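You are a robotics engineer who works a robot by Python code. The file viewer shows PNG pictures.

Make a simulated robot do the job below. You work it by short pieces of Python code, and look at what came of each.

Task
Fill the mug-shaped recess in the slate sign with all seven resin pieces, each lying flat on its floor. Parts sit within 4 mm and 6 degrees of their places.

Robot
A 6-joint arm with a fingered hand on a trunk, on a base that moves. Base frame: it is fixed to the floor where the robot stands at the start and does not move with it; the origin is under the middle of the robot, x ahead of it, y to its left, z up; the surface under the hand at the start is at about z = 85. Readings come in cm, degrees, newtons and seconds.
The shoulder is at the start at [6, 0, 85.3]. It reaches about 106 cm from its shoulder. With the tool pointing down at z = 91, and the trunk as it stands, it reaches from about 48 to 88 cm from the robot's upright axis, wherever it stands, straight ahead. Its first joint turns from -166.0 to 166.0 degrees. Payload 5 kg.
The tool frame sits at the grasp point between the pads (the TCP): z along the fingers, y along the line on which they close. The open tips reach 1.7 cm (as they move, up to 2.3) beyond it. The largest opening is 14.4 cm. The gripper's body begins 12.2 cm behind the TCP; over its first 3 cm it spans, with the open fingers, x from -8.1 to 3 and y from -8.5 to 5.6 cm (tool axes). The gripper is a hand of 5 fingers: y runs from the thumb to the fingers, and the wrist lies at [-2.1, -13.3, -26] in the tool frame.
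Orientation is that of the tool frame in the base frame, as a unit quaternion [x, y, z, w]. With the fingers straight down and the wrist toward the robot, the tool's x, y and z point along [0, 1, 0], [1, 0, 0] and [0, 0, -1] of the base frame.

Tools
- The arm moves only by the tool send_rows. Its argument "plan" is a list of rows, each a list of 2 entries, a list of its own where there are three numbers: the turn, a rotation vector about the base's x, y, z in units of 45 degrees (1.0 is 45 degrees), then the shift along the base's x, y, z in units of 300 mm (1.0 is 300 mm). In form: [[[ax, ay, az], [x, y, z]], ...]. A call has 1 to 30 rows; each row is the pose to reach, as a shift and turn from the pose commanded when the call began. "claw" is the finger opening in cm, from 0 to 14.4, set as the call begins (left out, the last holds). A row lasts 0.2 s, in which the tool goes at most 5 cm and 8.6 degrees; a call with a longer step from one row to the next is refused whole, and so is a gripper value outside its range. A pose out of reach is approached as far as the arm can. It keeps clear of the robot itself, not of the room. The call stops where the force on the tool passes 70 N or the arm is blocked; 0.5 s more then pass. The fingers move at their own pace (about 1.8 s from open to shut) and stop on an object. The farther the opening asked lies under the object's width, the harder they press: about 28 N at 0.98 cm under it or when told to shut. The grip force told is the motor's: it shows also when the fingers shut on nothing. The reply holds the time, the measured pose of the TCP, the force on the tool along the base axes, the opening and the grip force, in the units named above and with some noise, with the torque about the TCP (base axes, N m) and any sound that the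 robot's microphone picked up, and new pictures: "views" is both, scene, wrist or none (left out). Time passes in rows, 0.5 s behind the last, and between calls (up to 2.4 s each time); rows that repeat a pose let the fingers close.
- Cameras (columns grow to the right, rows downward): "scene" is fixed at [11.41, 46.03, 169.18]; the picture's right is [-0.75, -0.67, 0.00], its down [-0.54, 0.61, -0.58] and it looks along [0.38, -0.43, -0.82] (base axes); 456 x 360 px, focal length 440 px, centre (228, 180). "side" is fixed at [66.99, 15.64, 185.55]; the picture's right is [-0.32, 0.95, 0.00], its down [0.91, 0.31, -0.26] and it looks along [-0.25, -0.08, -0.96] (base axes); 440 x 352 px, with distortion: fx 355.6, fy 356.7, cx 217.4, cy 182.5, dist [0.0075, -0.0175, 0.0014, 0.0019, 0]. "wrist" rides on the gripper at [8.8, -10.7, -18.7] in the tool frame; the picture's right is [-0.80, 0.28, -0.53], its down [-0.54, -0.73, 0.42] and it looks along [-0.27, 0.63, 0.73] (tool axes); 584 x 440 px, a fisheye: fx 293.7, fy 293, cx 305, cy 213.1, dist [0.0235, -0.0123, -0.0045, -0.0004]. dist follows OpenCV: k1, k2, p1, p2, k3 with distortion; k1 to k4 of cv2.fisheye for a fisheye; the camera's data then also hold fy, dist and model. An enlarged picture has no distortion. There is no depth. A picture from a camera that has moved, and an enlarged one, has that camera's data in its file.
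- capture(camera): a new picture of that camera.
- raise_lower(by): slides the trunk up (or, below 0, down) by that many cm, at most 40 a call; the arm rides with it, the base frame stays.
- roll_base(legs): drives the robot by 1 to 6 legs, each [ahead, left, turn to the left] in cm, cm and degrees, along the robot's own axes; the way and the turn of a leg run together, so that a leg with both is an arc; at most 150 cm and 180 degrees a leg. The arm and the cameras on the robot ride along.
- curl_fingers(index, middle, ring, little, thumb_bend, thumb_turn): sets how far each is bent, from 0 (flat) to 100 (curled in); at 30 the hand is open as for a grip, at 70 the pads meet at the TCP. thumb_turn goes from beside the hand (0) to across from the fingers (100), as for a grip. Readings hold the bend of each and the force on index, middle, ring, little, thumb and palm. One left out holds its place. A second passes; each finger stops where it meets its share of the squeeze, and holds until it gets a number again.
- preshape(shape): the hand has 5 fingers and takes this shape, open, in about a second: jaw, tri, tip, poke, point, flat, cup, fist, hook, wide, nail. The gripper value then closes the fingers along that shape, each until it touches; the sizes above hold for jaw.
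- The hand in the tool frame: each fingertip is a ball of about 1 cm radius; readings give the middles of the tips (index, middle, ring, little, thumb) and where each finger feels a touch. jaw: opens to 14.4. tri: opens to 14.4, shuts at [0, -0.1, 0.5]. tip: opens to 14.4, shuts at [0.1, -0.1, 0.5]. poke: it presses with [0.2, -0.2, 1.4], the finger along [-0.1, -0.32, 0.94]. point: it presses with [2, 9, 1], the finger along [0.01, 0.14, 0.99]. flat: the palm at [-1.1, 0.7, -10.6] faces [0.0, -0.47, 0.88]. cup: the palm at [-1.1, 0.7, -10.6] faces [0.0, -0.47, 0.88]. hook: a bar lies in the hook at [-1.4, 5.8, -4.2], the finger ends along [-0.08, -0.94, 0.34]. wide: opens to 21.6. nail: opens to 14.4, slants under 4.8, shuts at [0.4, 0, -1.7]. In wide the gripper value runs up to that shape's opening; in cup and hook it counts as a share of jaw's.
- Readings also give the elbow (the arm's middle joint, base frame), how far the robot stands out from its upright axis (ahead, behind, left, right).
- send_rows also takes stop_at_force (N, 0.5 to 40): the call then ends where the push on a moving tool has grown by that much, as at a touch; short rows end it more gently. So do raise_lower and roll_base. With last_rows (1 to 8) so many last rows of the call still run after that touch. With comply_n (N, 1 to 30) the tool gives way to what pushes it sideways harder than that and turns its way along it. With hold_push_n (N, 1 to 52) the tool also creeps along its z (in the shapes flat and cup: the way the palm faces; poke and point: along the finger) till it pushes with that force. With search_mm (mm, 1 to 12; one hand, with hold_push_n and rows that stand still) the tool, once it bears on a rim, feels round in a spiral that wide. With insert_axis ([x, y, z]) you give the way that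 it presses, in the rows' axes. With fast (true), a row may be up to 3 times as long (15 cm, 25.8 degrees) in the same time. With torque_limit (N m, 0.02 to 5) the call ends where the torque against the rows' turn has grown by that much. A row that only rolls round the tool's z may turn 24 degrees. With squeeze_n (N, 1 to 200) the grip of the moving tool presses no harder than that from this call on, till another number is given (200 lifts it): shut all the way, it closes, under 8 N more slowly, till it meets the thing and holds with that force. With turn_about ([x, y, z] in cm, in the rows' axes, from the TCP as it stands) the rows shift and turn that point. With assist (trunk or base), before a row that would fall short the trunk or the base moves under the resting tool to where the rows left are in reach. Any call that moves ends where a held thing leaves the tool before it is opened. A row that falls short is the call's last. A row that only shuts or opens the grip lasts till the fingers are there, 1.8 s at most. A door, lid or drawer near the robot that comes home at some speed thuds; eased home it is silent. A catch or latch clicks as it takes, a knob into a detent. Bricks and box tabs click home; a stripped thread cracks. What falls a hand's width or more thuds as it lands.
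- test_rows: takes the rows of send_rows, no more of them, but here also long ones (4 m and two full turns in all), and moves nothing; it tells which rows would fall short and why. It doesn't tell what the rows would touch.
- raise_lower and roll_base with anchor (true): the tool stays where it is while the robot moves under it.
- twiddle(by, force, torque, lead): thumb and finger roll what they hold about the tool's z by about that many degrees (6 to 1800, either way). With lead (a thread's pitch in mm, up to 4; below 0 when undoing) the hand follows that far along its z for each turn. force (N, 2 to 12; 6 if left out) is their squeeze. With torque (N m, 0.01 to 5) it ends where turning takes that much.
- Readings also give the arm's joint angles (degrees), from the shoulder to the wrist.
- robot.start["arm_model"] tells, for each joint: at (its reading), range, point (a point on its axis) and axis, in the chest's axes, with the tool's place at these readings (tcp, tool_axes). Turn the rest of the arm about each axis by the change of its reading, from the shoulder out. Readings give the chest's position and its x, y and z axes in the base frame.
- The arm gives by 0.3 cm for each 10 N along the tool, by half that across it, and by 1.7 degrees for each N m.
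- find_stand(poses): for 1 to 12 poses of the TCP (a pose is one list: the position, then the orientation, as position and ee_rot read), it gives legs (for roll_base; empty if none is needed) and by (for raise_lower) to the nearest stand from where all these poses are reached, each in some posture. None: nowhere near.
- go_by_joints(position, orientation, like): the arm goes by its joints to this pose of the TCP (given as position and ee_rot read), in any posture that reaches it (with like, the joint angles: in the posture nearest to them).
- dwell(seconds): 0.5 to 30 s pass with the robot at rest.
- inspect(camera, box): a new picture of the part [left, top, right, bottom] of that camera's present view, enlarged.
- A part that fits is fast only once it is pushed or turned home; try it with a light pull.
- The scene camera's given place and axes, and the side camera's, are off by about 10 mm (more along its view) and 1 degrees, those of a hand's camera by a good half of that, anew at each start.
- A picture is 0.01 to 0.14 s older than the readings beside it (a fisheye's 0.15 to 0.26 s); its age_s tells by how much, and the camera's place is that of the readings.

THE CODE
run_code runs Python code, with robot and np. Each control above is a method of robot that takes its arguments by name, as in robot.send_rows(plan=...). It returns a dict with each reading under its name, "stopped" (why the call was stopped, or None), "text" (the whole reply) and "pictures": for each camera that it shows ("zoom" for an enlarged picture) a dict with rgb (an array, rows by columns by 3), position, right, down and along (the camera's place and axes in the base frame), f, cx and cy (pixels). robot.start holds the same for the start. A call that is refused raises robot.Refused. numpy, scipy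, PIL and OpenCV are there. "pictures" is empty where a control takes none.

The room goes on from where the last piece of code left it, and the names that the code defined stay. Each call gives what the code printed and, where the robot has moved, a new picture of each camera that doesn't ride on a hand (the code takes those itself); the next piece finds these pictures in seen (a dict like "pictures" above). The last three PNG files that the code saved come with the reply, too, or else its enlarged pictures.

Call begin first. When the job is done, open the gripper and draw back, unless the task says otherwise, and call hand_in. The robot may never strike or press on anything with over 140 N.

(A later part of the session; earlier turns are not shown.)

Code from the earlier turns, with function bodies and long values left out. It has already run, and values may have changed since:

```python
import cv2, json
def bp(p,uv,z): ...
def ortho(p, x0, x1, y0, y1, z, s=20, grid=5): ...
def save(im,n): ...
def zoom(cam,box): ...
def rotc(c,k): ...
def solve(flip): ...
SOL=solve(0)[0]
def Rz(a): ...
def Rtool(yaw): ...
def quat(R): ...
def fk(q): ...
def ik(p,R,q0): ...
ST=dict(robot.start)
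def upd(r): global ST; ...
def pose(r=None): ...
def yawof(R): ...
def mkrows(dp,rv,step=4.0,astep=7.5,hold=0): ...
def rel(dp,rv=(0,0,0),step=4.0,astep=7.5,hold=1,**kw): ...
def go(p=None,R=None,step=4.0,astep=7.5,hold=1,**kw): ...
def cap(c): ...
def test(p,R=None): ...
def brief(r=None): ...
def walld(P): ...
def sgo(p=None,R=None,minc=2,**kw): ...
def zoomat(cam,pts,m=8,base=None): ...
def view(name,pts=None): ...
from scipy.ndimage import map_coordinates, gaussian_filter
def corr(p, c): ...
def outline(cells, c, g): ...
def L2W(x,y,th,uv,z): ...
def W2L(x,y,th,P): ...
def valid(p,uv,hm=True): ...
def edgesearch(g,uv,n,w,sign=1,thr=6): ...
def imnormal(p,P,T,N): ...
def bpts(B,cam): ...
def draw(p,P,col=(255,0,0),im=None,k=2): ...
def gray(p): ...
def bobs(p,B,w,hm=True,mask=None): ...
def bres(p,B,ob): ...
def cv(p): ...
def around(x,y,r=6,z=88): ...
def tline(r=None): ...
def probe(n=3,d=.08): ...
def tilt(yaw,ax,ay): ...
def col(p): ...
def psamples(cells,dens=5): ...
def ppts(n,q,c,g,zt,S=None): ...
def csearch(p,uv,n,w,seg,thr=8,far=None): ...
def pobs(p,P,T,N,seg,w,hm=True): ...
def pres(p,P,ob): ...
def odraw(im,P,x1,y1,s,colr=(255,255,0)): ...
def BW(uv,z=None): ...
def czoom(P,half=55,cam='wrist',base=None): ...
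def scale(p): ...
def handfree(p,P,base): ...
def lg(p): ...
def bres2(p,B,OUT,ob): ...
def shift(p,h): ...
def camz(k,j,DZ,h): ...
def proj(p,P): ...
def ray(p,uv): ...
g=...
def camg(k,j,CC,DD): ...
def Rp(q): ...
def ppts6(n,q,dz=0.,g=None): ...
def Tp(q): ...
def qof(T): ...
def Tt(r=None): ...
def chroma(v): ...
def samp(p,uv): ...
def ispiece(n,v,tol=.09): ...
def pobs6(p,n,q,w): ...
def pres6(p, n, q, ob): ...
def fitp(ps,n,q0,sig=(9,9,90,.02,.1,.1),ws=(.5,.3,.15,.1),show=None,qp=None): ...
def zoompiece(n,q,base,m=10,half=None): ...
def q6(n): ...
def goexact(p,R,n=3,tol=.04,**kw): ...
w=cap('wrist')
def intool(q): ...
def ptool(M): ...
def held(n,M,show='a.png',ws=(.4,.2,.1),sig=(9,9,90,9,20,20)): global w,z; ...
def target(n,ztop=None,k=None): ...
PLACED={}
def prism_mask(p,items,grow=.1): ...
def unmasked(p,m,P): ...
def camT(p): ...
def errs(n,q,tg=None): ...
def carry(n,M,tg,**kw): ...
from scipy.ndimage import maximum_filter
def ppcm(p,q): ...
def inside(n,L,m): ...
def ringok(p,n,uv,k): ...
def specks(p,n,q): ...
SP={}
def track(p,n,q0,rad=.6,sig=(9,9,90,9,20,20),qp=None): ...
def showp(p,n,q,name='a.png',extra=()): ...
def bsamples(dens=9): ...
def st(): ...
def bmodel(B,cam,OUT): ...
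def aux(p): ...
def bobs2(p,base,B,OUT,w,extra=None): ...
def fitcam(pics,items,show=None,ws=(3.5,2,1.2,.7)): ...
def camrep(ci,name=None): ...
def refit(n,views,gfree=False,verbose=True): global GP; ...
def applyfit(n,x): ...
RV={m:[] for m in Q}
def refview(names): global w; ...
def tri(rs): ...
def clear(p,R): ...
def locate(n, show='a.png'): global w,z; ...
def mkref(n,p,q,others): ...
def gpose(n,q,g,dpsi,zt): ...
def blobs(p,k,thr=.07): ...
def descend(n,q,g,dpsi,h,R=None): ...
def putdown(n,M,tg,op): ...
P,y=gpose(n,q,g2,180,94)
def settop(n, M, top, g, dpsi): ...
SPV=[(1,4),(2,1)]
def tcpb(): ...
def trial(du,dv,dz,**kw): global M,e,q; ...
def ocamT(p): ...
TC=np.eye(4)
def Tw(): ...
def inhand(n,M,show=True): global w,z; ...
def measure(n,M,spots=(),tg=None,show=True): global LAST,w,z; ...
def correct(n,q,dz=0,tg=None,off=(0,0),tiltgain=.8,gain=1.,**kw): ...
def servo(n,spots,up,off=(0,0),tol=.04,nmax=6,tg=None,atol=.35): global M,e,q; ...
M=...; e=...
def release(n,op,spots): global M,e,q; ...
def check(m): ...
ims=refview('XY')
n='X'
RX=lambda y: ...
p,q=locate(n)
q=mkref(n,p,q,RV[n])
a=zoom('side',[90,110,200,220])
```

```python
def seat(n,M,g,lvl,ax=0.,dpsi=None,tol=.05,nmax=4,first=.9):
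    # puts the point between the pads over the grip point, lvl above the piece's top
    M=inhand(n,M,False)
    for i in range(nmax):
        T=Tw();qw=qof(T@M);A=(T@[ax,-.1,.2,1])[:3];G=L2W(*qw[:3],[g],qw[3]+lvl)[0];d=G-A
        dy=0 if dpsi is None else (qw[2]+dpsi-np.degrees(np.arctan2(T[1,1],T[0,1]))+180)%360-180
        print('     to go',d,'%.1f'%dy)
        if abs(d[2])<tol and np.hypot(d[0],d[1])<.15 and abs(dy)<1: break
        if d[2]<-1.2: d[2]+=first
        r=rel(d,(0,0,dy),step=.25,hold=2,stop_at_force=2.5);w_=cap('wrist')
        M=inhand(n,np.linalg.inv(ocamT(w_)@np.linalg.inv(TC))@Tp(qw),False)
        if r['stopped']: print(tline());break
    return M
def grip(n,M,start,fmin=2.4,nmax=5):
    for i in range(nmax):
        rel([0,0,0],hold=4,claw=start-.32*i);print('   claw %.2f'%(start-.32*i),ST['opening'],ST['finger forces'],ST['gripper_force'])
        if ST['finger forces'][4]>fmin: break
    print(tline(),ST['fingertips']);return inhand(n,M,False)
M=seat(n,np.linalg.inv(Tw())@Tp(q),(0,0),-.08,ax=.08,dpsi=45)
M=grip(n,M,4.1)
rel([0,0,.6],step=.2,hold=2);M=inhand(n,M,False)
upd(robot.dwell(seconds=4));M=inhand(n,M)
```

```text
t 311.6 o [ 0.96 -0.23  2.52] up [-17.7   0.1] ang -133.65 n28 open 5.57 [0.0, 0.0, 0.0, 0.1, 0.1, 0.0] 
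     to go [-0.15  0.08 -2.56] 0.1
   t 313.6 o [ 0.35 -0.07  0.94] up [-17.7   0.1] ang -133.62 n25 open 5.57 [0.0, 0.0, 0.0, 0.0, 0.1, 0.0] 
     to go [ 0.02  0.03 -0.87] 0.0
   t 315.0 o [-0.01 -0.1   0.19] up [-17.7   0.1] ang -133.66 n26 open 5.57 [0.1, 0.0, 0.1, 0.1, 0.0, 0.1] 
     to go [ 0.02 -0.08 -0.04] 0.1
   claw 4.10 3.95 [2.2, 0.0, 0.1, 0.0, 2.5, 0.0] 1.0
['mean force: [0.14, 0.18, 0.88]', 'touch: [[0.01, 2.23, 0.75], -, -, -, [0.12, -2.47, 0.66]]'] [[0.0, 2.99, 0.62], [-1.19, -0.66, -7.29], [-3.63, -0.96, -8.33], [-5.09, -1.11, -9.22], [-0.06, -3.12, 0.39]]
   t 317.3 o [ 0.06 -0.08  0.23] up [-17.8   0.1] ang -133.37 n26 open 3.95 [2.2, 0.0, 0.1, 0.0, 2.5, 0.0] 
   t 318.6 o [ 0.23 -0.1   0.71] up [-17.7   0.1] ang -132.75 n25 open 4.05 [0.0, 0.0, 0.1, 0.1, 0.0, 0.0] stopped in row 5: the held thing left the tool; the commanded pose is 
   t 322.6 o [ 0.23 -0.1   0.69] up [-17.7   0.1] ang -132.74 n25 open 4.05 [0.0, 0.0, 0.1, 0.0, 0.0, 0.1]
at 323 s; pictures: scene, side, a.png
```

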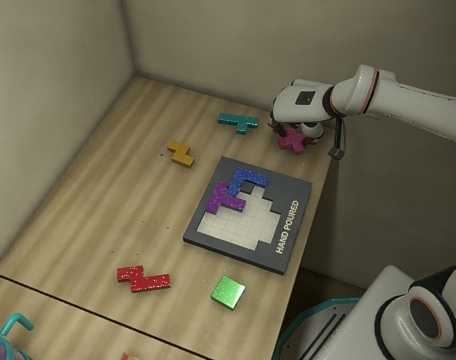

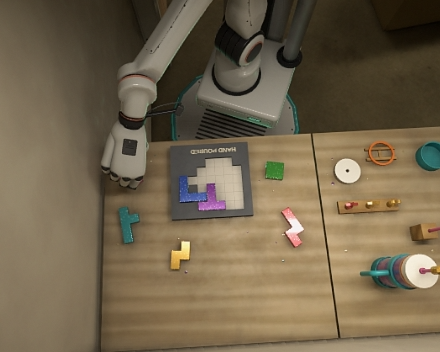

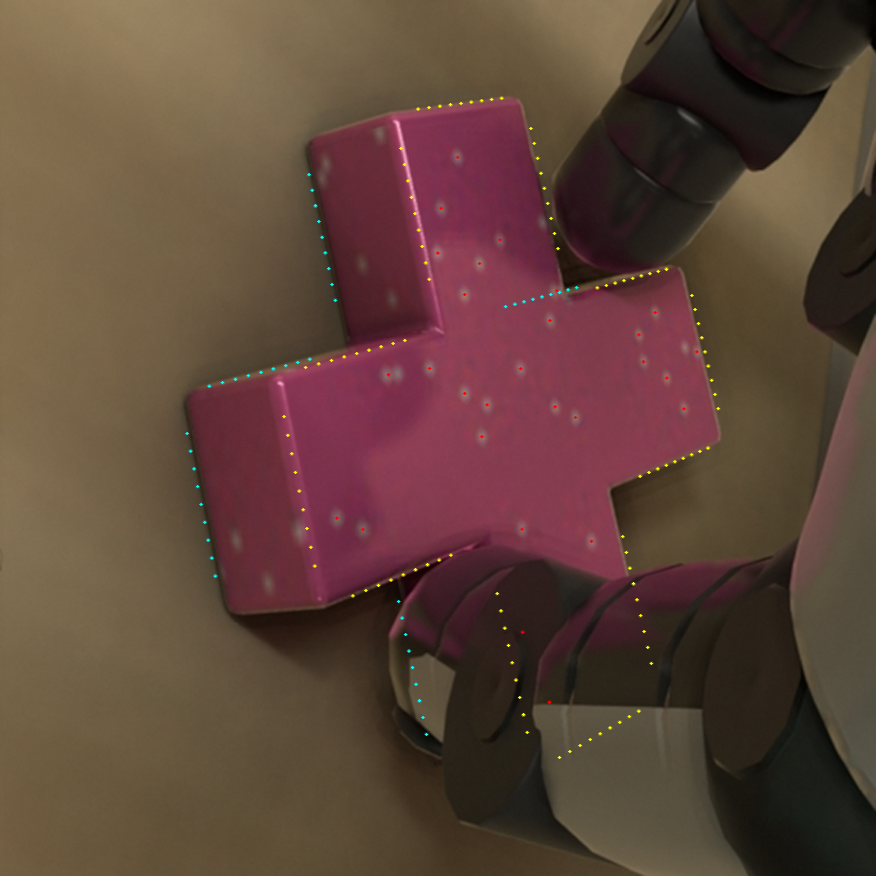

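```python
rel([0,0,0],claw=5.2,hold=2)
M=seat(n,M,(0,0),-.27,ax=.05,dpsi=45)
M=grip(n,M,3.75,fmin=4)
rel([0,0,.6],step=.2,hold=2);M=inhand(n,M,False)
upd(robot.dwell(seconds=4));M=inhand(n,M);print(tline())
```

```text
t 323.8 o [ 0.23 -0.1   0.69] up [-17.7   0.1] ang -132.77 n25 open 4.93 [0.0, 0.1, 0.0, 0.0, 0.0, 0.0] 
     to go [-0.01  0.02 -0.79] -0.8
   t 325.2 o [-0.02 -0.11 -0.09] up [-17.7   0.1] ang -133.27 n25 open 4.95 [0.1, 0.0, 0.1, 0.0, 0.0, 0.0] 
     to go [-0.02  0.02  0.02] -0.3
   claw 3.75 3.85 [5.2, 0.0, 0.0, 0.0, 5.3, 0.0] 5.1
['mean force: [-0.15, 0.02, 0.26]', 'touch: [[-0.01, 2.4, 0.62], -, -, -, [-0.08, -2.45, 0.39]]'] [[0.03, 2.98, 0.52], [-1.16, -0.24, -8.32], [-3.61, -0.67, -9.27], [-5.19, -0.77, -10.02], [-0.03, -3.07, 0.43]]
   t 327.1 o [-0.04  0.02 -0.1 ] up [-17.7  -0.3] ang -133.33 n25 open 3.85 [5.2, 0.0, 0.0, 0.0, 5.3, 0.0] 
   t 328.6 o [-0.04  0.01 -0.12] up [-17.7  -0.1] ang -133.04 n25 open 3.99 [7.1, 0.0, 0.1, 0.0, 7.1, 0.0] 
   t 332.6 o [-0.07  0.02 -0.08] up [-17.5   0.3] ang -133.21 n25 open 3.82 [5.9, 0.0, 0.1, 0.1, 5.9, 0.0] 
['mean force: [0.08, 0.14, -0.63]', 'touch: [[-0.09, 2.47, 0.57], -, -, -, [-0.03, -2.37, 0.44]]']
at 333 s; pictures: scene, side, a.png
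```

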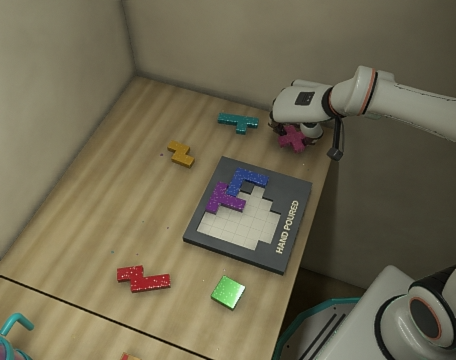

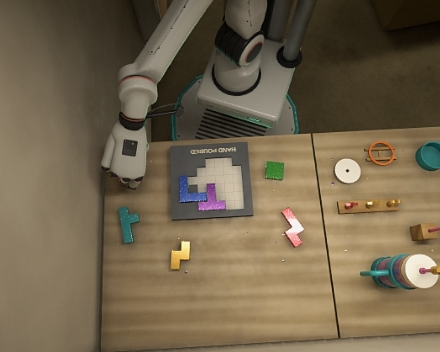

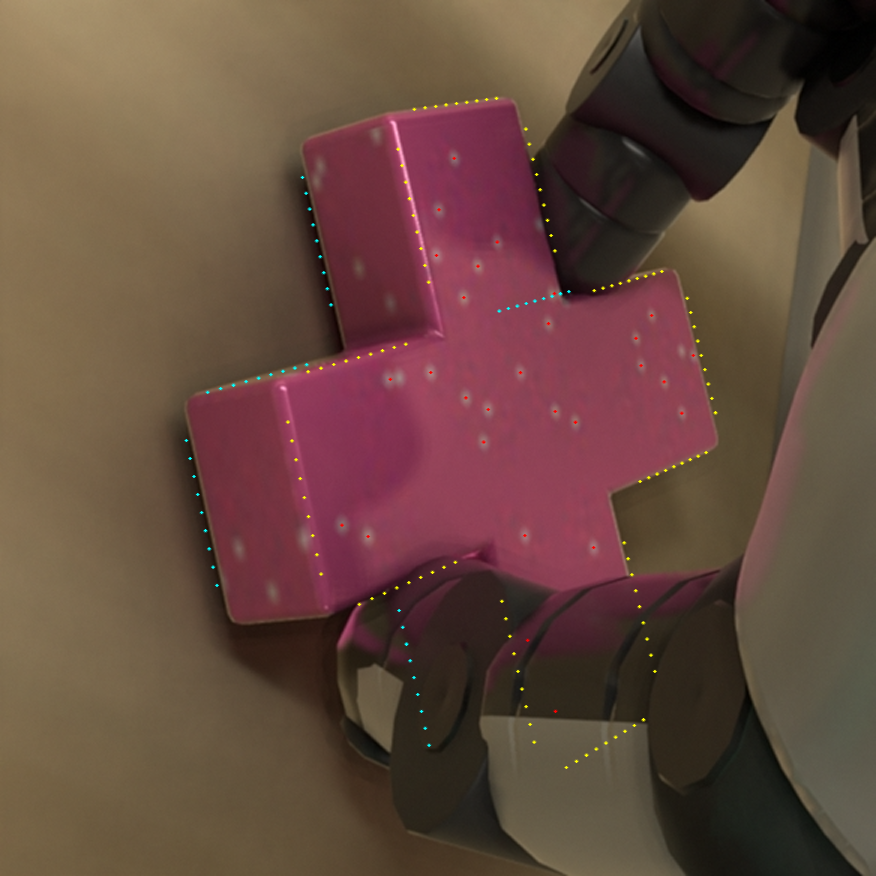

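```python
SOL['X']=(SOL['X'][0],(0,3,4,2))
rel([0,0,1.5],step=.5,hold=0);rel([-.7,2,2.5],step=.8,hold=0)
carry(n,M,target(n,91.6),step=1.5,astep=4);carry(n,M,target(n,90.4),step=.6,hold=3);st();print(ST['joint angles'])
SPX=[(0,3),(1.5,0)]
M,q,e=measure(n,M,SPX,show=False)
print(servo(n,SPX,1.78,off=(.0,0)));showp(LAST['pz'],n,q);camrep(LAST['ci'],'b.png')
```

```text
[42.29, 2.37, 90.32] open 4.01 [8.5, 0.1, 0.0, 0.0, 8.7, 0.0] ['mean force: [0.16, 0.12, -0.59]'] 
[-21.9, -12.7, 0.0, 129.2, -64.3, 64.6, 46.4]
X: du 0.141 dv 0.117 dth 0.00 up 2.13 tilt [ 0.4 -0.4] | o [-0.01  0.02 -0.09] up [-17.8   0.1] ang -133.26 n24 | cam n575 med0.28 off [ 0.06 -0.03 -0.09 -0.04] | [8.5, 0.1, 0.0, 0.0, 8.7, 0.0]
X: du -0.064 dv -0.088 dth -0.04 up 1.91 tilt [ 0.  -0.1] | o [-0.01  0.01 -0.11] up [-17.8   0.1] ang -133.25 n24 | cam n567 med0.25 off [-0.01 -0.11 -0.   -0.02] | [8.6, 0.0, 0.0, 0.0, 8.7, 0.0]
X: du -0.017 dv 0.021 dth -0.02 up 1.71 tilt [ 0.  -0.2] | o [-0.01  0.01 -0.11] up [-17.8   0. ] ang -133.25 n24 | cam n558 med0.25 off [ 0.05 -0.06 -0.09  0.04] | [8.5, 0.1, 0.1, 0.0, 8.7, 0.0]
True
   1.0 [(0, 57, 0.27, 0.27), (1, 53, 0.12, 0.12), (2, 60, 0.01, 0.07), (4, 82, 0.15, 0.15)]
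   4.3 [(2, 1, -0.36, 0.36), (5, 24, 0.16, 0.18)]
   3.3 [(1, 31, 0.03, 0.04), (5, 82, 0.01, 0.05)]
   3.2 [(0, 40, -0.1, 0.1), (1, 12, -0.17, 0.17), (2, 43, -0.14, 0.14), (4, 14, 0.08, 0.08), (5, 59, 0.04, 0.11)]
at 342 s; pictures: scene, side, a.png, b.png
```

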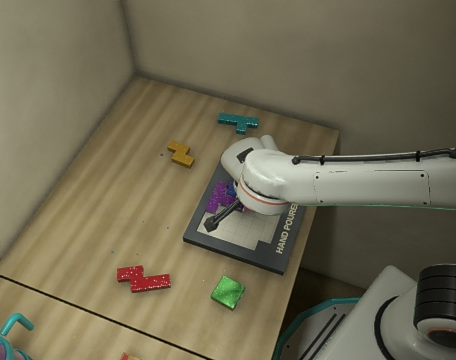

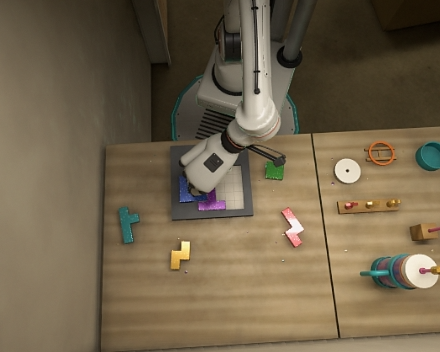

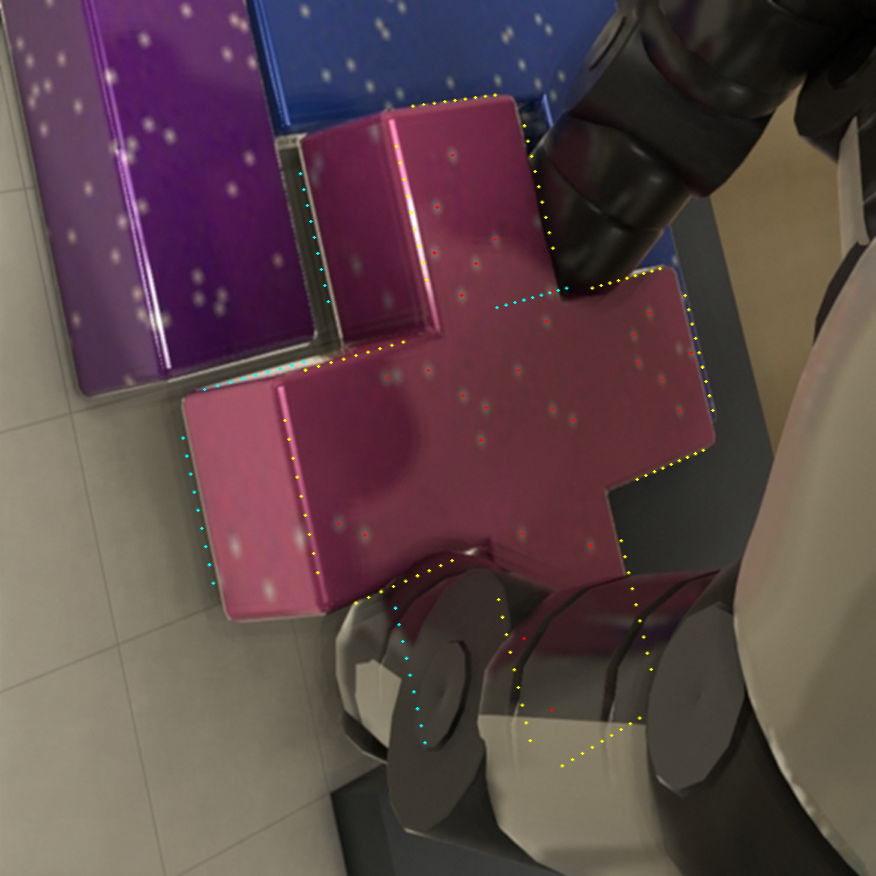

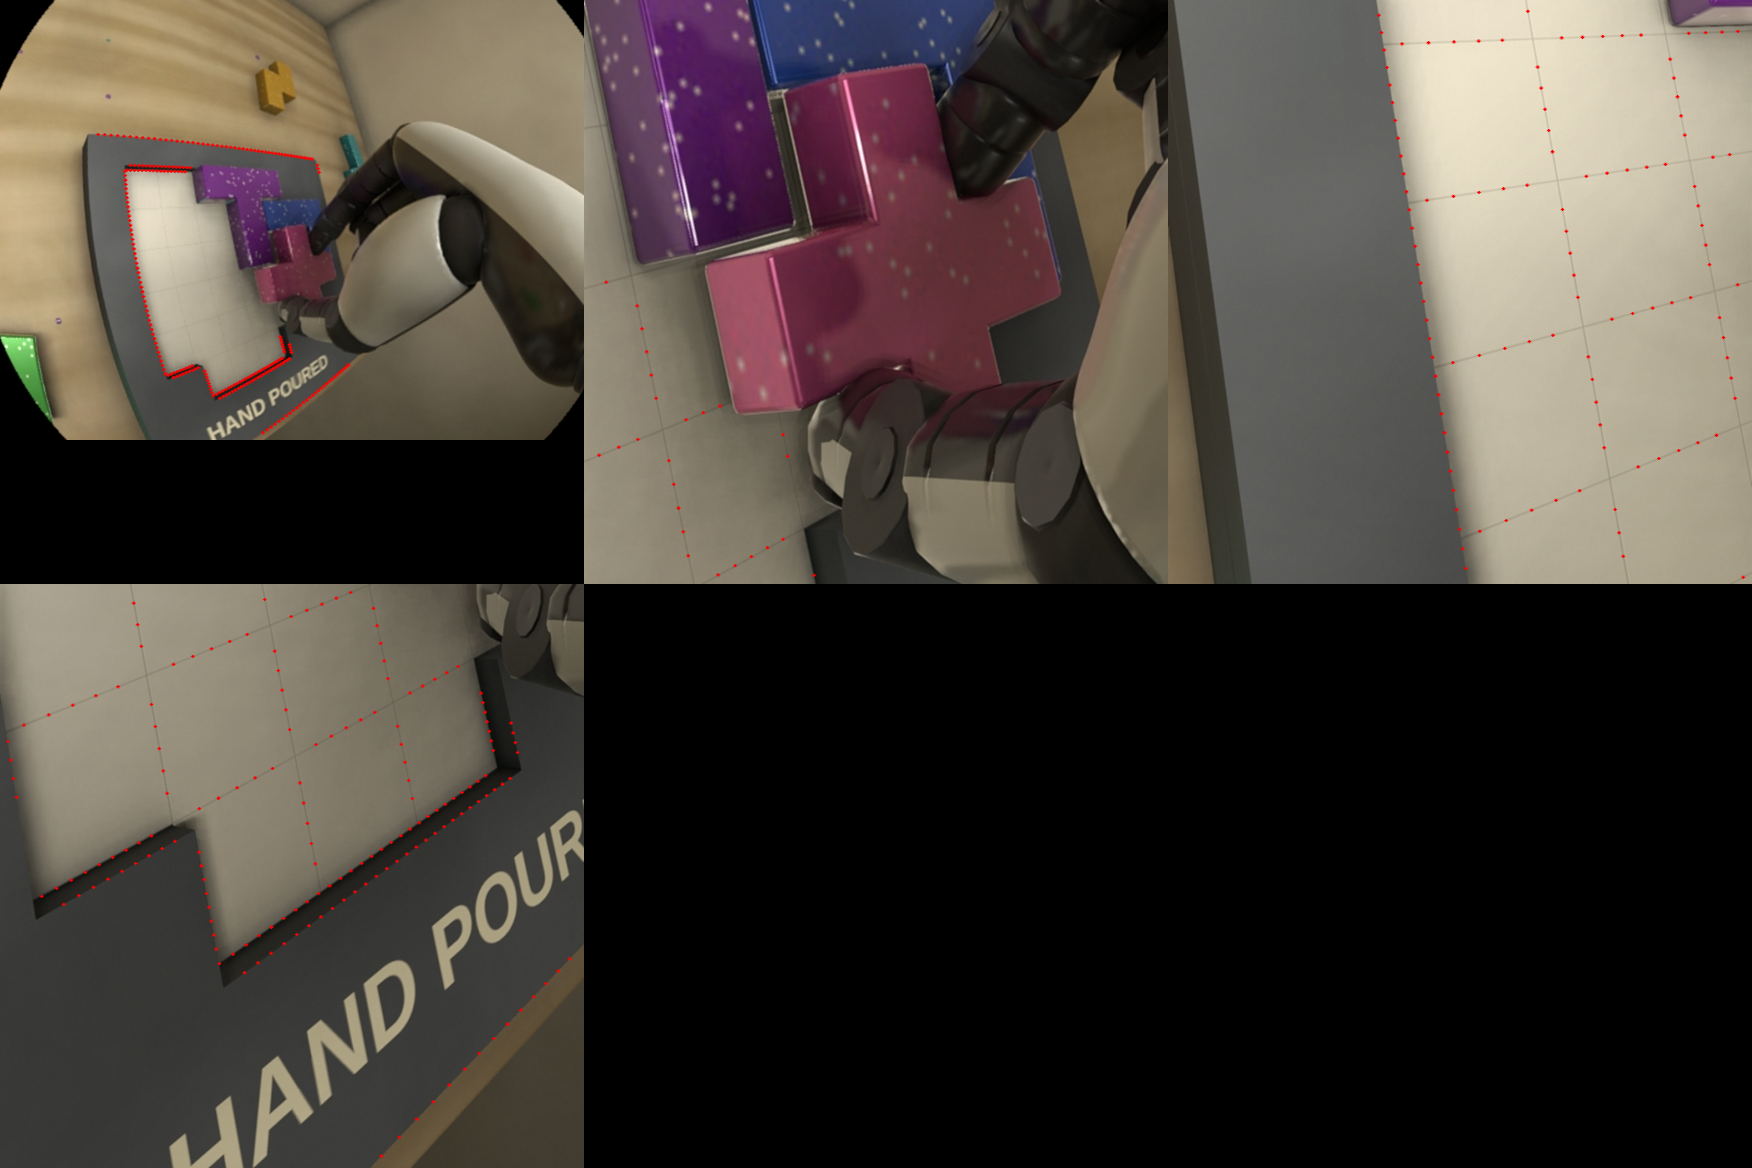

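```python
ok=servo(n,SPX,1.3,off=(.01,0),tol=.05);print(ok)
if not ST['stopped']: ok=servo(n,SPX,.92,off=(.01,0),tol=.04);print(ok)
if not ST['stopped']:
    rel([0,0,-.6],step=.05,hold=0,stop_at_force=2);st();print(tline());M,q,e=measure(n,M,SPX,show=False)
showp(LAST['pz'],n,q)
```

```text
X: du 0.047 dv 0.045 dth -0.09 up 1.32 tilt [-0.1 -0.1] | o [-0.02  0.01 -0.1 ] up [-17.7  -0. ] ang -133.19 n24 | cam n542 med0.25 off [-0.05  0.03 -0.18  0.04] | [8.3, 0.1, 0.0, 0.1, 8.5, 0.1]
True
X: du -0.004 dv 0.006 dth -0.13 up 0.90 tilt [ 0.  -0.2] | o [-0.02  0.01 -0.11] up [-17.8  -0. ] ang -133.15 n24 | cam n583 med0.27 off [-0.08 -0.05 -0.07 -0.04] | [8.4, 0.0, 0.0, 0.0, 8.7, 0.0]
True
    [41.98, 2.41, 88.96] open 4.02 [8.7, 0.1, 0.0, 0.0, 8.7, 0.0] [] STOP
['touch: [[-0.03, 2.41, 0.6], -, -, -, [-0.07, -2.42, 0.42]]']
X: du -0.029 dv -0.102 dth -0.17 up 0.83 tilt [-0.1 -0.3] | o [-0.02  0.   -0.11] up [-17.8  -0.1] ang -133.10 n25 | cam n584 med0.29 off [ 0.02 -0.02 -0.16  0.01] | [8.7, 0.1, 0.0, 0.0, 8.7, 0.0]
at 347 s; pictures: scene, side, a.png
```

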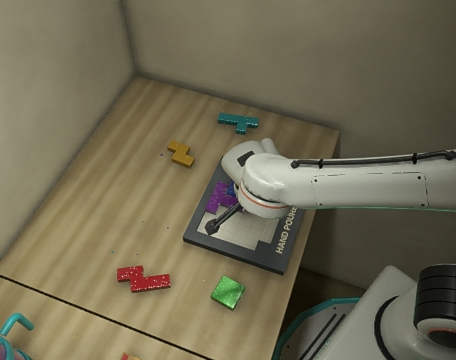

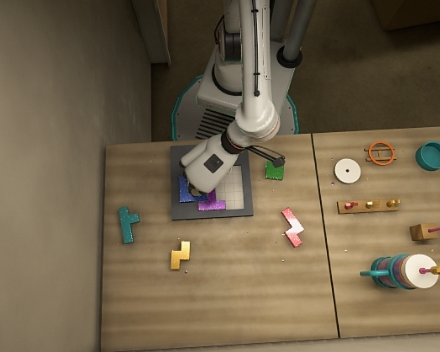

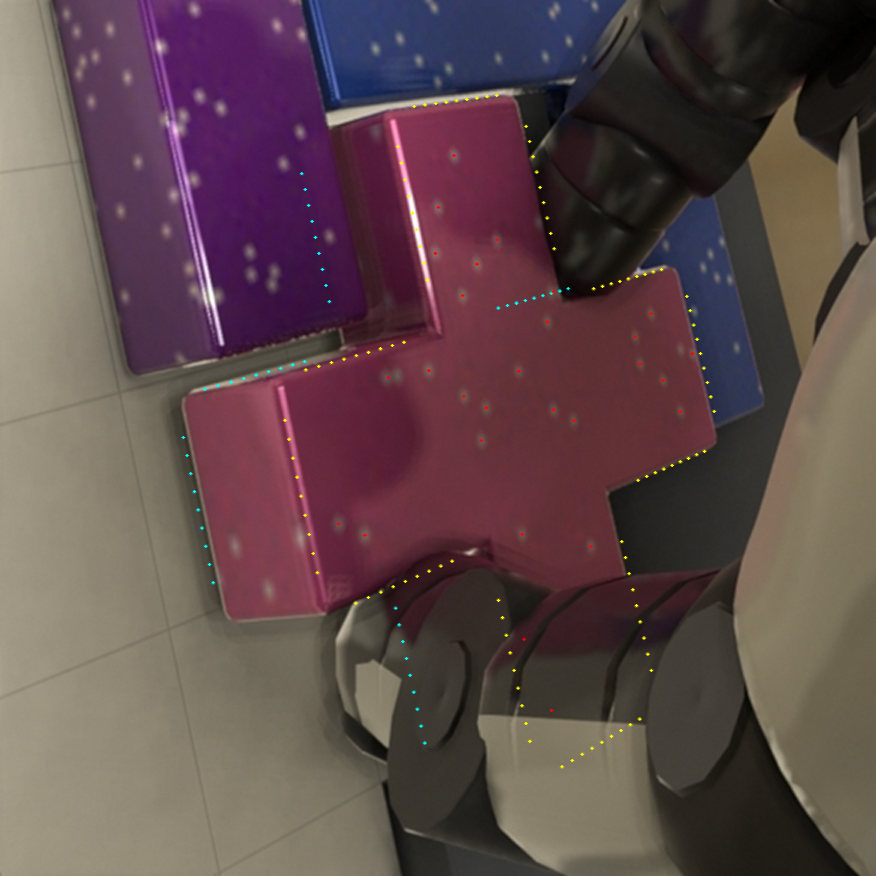

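```python
ok=servo(n,SPX,.87,off=(.0,.02),tol=.035);print(ok)
correct(n,q,dz=-.2,off=(0,.03),tiltgain=0,stop_at_force=2.5);st();print(tline());M,q,e=measure(n,M,SPX)
```

```text
X: du -0.032 dv 0.072 dth 0.32 up 0.88 tilt [-0.1  0.4] | o [-0.02 -0.   -0.11] up [-17.8  -0.1] ang -133.10 n25 | cam n592 med0.27 off [ 0.12  0.06 -0.08 -0.03] | [9.5, 0.1, 0.0, 0.0, 8.8, 0.0]
X: du -0.039 dv 0.047 dth -0.22 up 0.82 tilt [ 0.1 -0.3] | o [-0.02 -0.   -0.11] up [-17.7  -0.2] ang -133.11 n24 | cam n586 med0.25 off [ 0.09  0.05 -0.12 -0.1 ] | [10.1, 0.0, 0.0, 0.0, 8.8, 0.0]
X: du 0.053 dv 0.024 dth -0.25 up 0.85 tilt [ 0.1 -0.1] | o [-0.02 -0.   -0.11] up [-17.8  -0.1] ang -133.10 n24 | cam n531 med0.26 off [-0.1  -0.24 -0.17 -0.03] | [8.7, 0.1, 0.1, 0.1, 8.9, 0.1]
X: du 0.038 dv 0.016 dth 0.26 up 0.94 tilt [-0.3  0.2] | o [-0.02 -0.   -0.11] up [-17.7  -0.1] ang -133.10 n24 | cam n591 med0.27 off [ 0.02  0.02 -0.12  0.07] | [8.8, 0.1, 0.1, 0.0, 8.9, 0.0]
X: du 0.027 dv 0.001 dth 0.28 up 0.86 tilt [ 0.  -0.1] | o [-0.02 -0.   -0.11] up [-17.8  -0.2] ang -133.11 n24 | cam n582 med0.28 off [ 0.01 -0.08 -0.06 -0.04] | [8.7, 0.1, 0.0, 0.0, 8.9, 0.0]
True
    [42.11, 2.4, 89.05] open 4.01 [8.9, 0.0, 0.1, 0.0, 9.1, 0.0] [] STOP
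['touch: [[0.02, 2.34, 0.64], -, -, -, [-0.05, -2.42, 0.39]]']
X: du -0.024 dv 0.011 dth 0.03 up 0.84 tilt [-0.1 -0. ] | o [-0.03 -0.   -0.11] up [-17.7  -0.1] ang -133.41 n24 | cam n585 med0.28 off [ 0.02 -0.   -0.04 -0.05] | [8.9, 0.0, 0.1, 0.0, 9.1, 0.0]
at 353 s; pictures: scene, side, a.png
```

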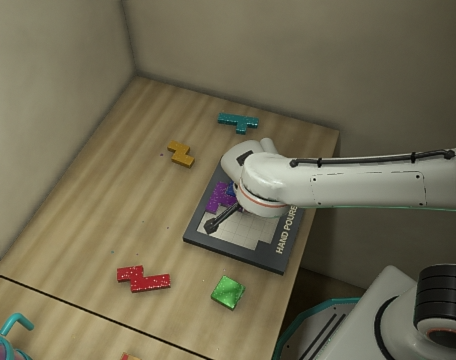

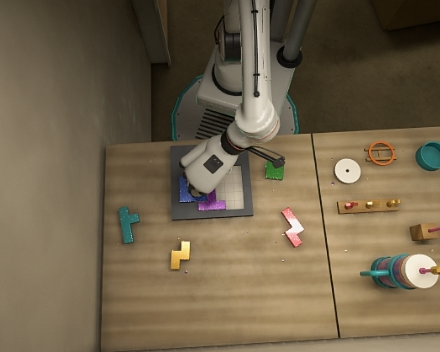

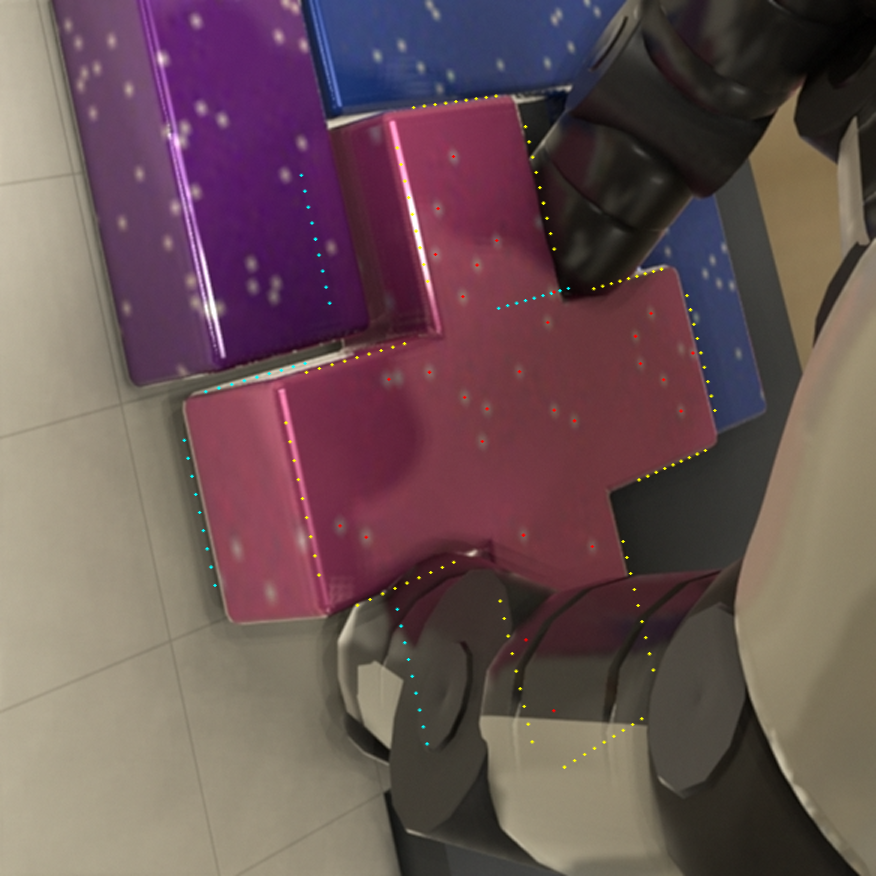

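```python
def release(n,op,spots,lift=.04):
    global M,q,e
    if lift: rel([0,0,lift],hold=0)
    rel([0,0,0],claw=op,hold=3);st()
    q2=qof(Tw()@M);q2[3]-=max(0,e[3])*.8;M,q,e=measure(n,np.linalg.inv(Tw())@Tp(q2),spots);PLACED[n]=q
release(n,4.9,SPX,lift=0)
```

```text
[42.12, 2.54, 88.94] open 5.01 [0.9, 0.1, 0.0, 0.0, 0.1, 0.0] ['mean force: [-0.2, 0.19, 0.71]'] 
X: du -0.048 dv -0.033 dth 0.21 up 0.06 tilt [-0.  0.] | o [ 0.15 -0.07  0.65] up [-17.7   0. ] ang -133.62 n25 | cam n580 med0.26 off [ 0.02 -0.01 -0.03 -0.03] | [0.9, 0.1, 0.0, 0.0, 0.1, 0.0]
at 355 s; pictures: scene, side, a.png
```

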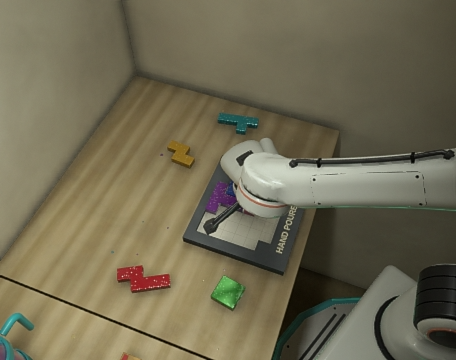

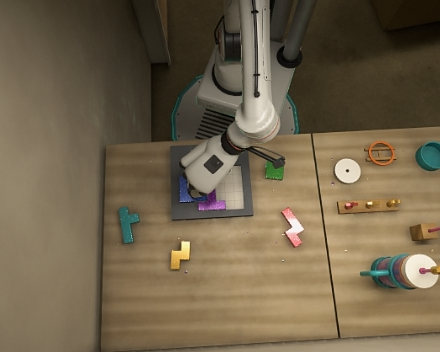

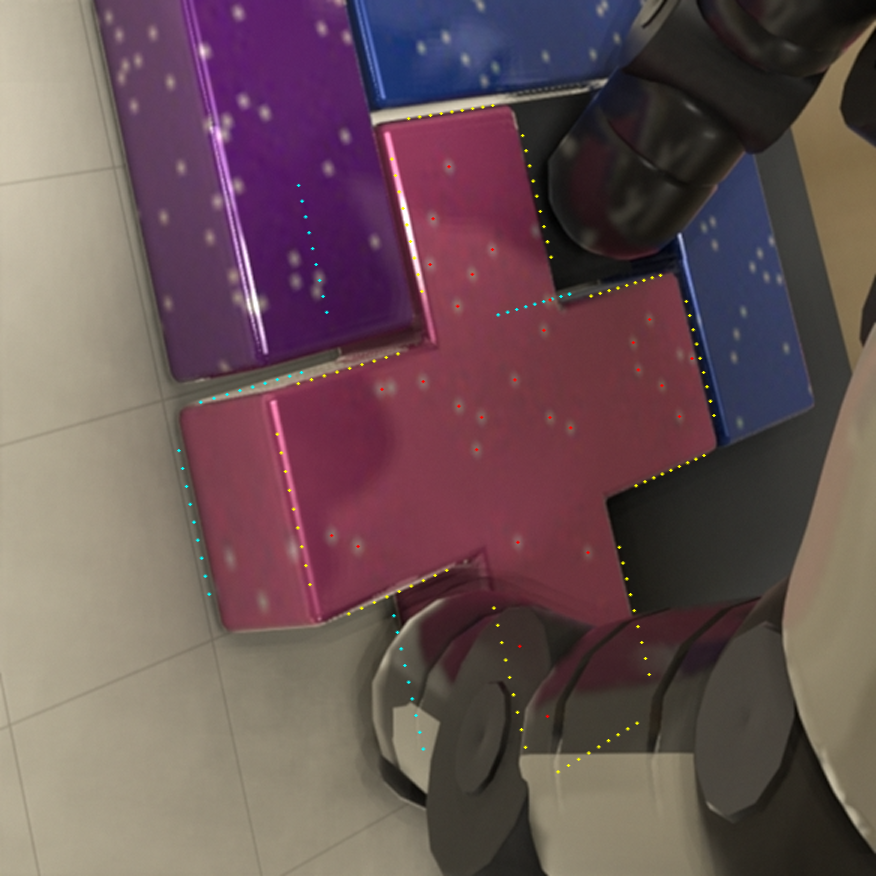

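```python
rel([0,0,1.5],step=.4,hold=0);rel([0,0,5],step=1.5)
sgo([54,4,96],0,step=3);upd(robot.preshape(shape='tri'));rel([0,0,0],claw=6.8,hold=2)
sgo([66,2,93],75,step=3,hold=3);ims=refview('S')
n='S';g=(1.3,3.1);q=q6(n);P,y=gpose(n,q,g,-90,94)
sgo([60,3,96],0,hold=0);sgo(P,y,hold=1);P[2]=89.6;sgo(P,y,step=1.5,hold=3);brief();print(ST['joint angles'])
p,q=locate(n);q=mkref(n,p,q,RV[n]);print(q,len(SP[n]));showp(p,n,q)
if ims: save(ims[0],'b.png')
```

```text
Traceback (most recent call last):
  File "code66", line 4, in <module>
    sgo([66,2,93],75,step=3,hold=3);ims=refview('S')
    ~~~^^^^^^^^^^^^^^^^^^^^^^^^^^^^
  File "code9", line 17, in sgo
    assert c>minc,('wall',c)
           ^^^^^^
AssertionError: ('wall', np.float64(-1.6106956530474497))
at 362 s; pictures: scene, side
```

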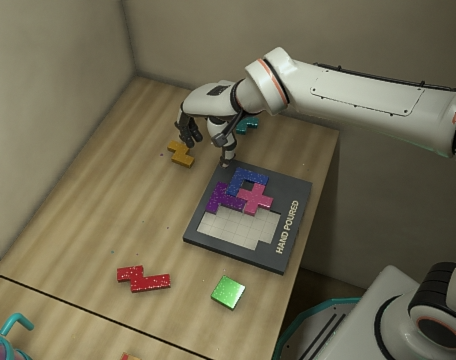

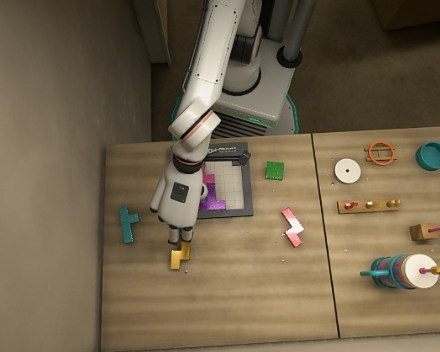

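```python
sgo([67,11,93],85,step=3,hold=3);ims=refview('S')
n='S';g=(1.3,3.1);q=q6(n);P,y=gpose(n,q,g,-90,94)
sgo([60,5,96],0,hold=0);sgo(P,y,hold=1);P[2]=89.6;sgo(P,y,step=1.5,hold=3);brief();print(ST['joint angles'])
p,q=locate(n);q=mkref(n,p,q,RV[n]);print(q,len(SP[n]));showp(p,n,q)
if ims: save(ims[0],'b.png')
```

```text
S [61.11  4.15 16.47 86.86 -0.   -0.01] 87 53
t 372.3 p [64.54  3.87 89.46] yaw -72.6 z [0.004, 0.001, -1.0] F [0.2, -0.7, 0.6] open 6.74 gf 0.1 ff [0.1, 0.0, 0.0, 0.0, 0.0, 0.1] stop None ['mean force: [-0.11, -0.26, 0.01]', "joints allow a turn about the tool's z of: [50.0, -70.0]"]
[-15.2, 28.3, 0.0, 79.4, -64.6, 88.7, 73.3]
S edges [61.18  4.1  17.45 86.89 -0.01  0.  ] 67 med 0.022
   view [61.11  4.18 17.22 86.82 -0.1   0.19] 25 / 42 med 0.001
   view [61.06  4.11 17.5  86.9   0.4   0.1 ] 30 / 42 med 0.002
   [(0, 1, -0.35), (1, 9, -0.13), (2, 9, 0.02), (3, 18, 0.04)]
   [(1, 9, -0.04), (3, 17, 0.09), (4, 8, 0.05), (6, 8, 0.0)]
   [(3, 18, -0.53), (4, 7, 0.02), (6, 8, -0.03), (7, 18, -0.05)]
  refit [-0.014, 0.01, -0.381, -0.085, -0.29] sd [0.004, 0.006, 0.082, 0.001, 0.122]
[61.21  4.15 17.06 86.95 -0.01  0.  ] 42
at 372 s; pictures: scene, side, a.png, b.png
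```

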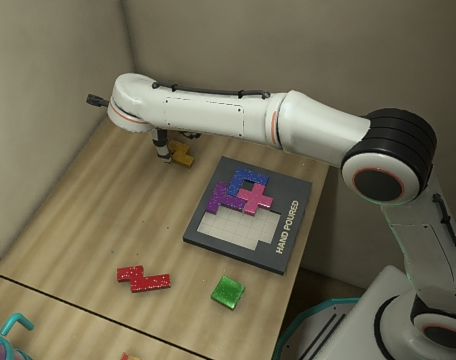

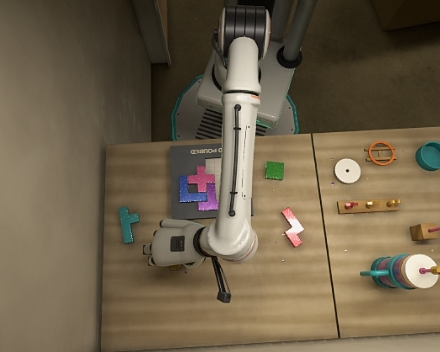

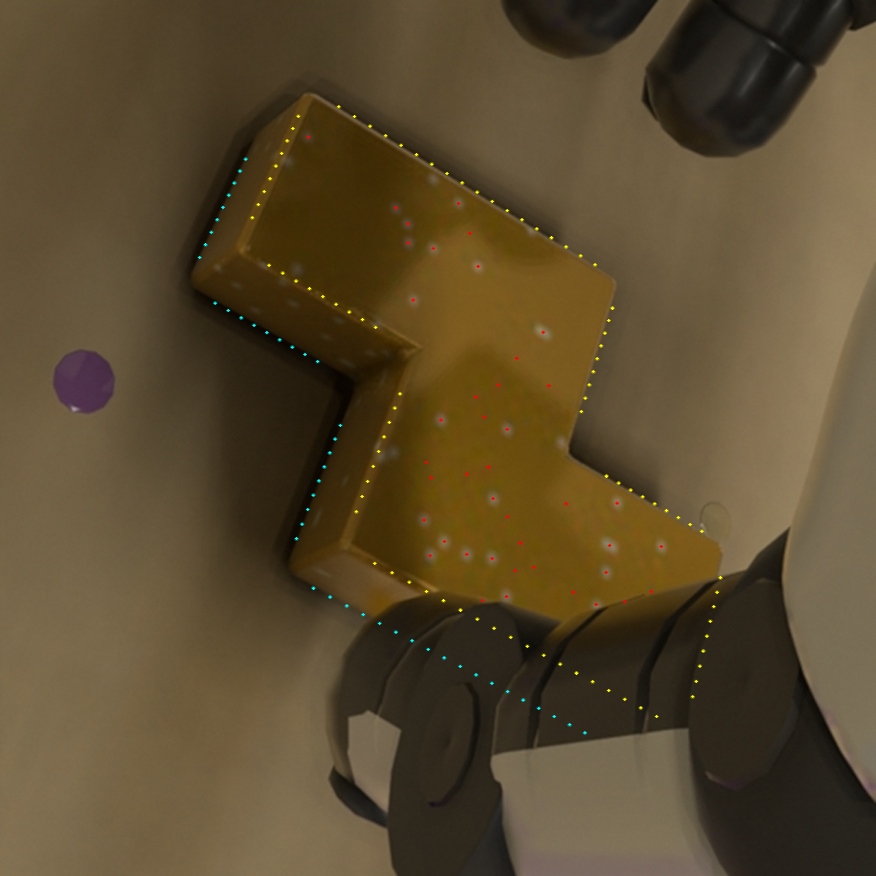

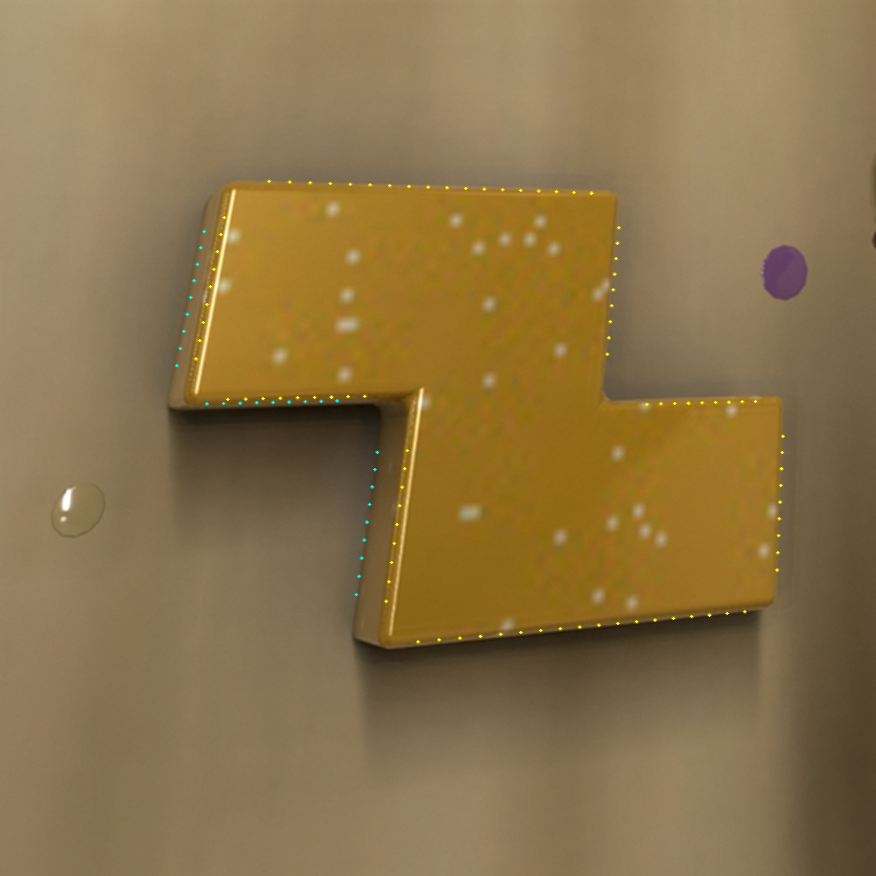

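```python
def blobs(p,k,thr=.07):
    a=p['rgb'].astype(float);s=max(.8,.055*k)
    g=np.log(.5*a.min(2)+.5*(a@[.3,.59,.11])+10)
    d=gaussian_filter(g,s)-gaussian_filter(g,2*s);m=(d==maximum_filter(d,int(2*s)*2+1))&(d>.028)
    v,u=np.nonzero(m);H,W=d.shape;ok=(u>3)&(v>3)&(u<W-4)&(v<H-4);u,v=u[ok],v[ok]
    dx=(d[v,u+1]-d[v,u-1])/2;dy=(d[v+1,u]-d[v-1,u])/2;xx=d[v,u+1]+d[v,u-1]-2*d[v,u];yy=d[v+1,u]+d[v-1,u]-2*d[v,u];xy=(d[v+1,u+1]+d[v-1,u-1]-d[v+1,u-1]-d[v-1,u+1])/4
    det=xx*yy-xy**2;ok=det>.14*(xx+yy)**2
    return np.c_[u-(yy*dx-xy*dy)/det,v-(xx*dy-xy*dx)/det][ok]
def mkref2(n,views):
    # the first view gives the map; it lies flat there
    p0,q0=views[0];SP[n],_=specks(p0,n,q0);vw=[(p0,q0)]
    for zz,qq in views[1:]:
        q2,inf=track(zz,n,qq,rad=.5);print('   view',q2,inf['n'],'/',inf['of'],'med %.3f'%inf['med'])
        if inf['n']>=10: vw.append((zz,q2))
    x,qs=refit(n,vw);applyfit(n,x);return qs
qs=mkref2(n,[RV[n][1],RV[n][0],(p,q)]);q=qs[-1];print(qs)
save(np.hstack([showp(RV[n][1][0],n,qs[0],None),showp(p,n,q,None)]),'b.png')
M=seat(n,np.linalg.inv(Tw())@Tp(q),g,-.08,dpsi=-90)
```

```text
view [61.19  4.18 16.29 86.75 -0.14  0.05] 26 / 26 med 0.001
   view [61.21  4.12 16.51 86.87  0.08 -0.11] 24 / 26 med 0.002
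   [(3, 18, -0.48), (4, 7, 0.03), (6, 8, -0.05), (7, 18, -0.05)]
   [(1, 9, -0.05), (3, 17, 0.12), (4, 8, 0.05), (6, 8, 0.0)]
   [(0, 1, -0.31), (1, 9, -0.15), (2, 9, 0.02), (3, 18, 0.07)]
  refit [0.006, -0.038, 0.554, -0.084, -0.435] sd [0.004, 0.006, 0.086, 0.002, 0.131]
[array([61.06,  4.12, 17.02, 86.96, -0.  , -0.01]), array([61.1 ,  4.21, 16.84, 86.86, -0.14,  0.05]), array([61.22,  4.16, 17.07, 86.96,  0.08, -0.11])]
   t 372.3 o [-3.19 -1.37  2.61] up [-0.1 -0. ] ang 90.26 n24 open 6.74 [0.1, 0.0, 0.0, 0.0, 0.0, 0.1] 
     to go [-0.08 -0.07 -2.49] -0.3
   t 374.3 o [-3.14 -1.45  1.1 ] up [-0.1 -0. ] ang 90.28 n24 open 6.74 [0.0, 0.0, 0.1, 0.1, 0.1, 0.0] 
     to go [-0.06  0.02 -0.98] -0.3
   t 375.7 o [-3.08 -1.42  0.17] up [-0.1  0.1] ang 89.82 n24 open 6.74 [0.0, 0.0, 0.1, 0.1, 0.0, 0.0] 
     to go [ 0.01  0.03 -0.05] 0.2
   t 376.5 o [-3.05 -1.33  0.07] up [-0.1  0. ] ang 89.78 n24 open 6.74 [0.1, 0.0, 0.0, 0.0, 0.0, 0.0] 
     to go [ 0.07 -0.04  0.05] 0.2
   t 377.3 o [-3.12 -1.44  0.06] up [-0.1  0.1] ang 89.82 n24 open 6.74 [0.0, 0.0, 0.0, 0.1, 0.0, 0.1]
at 377 s; pictures: scene, side, b.png
```

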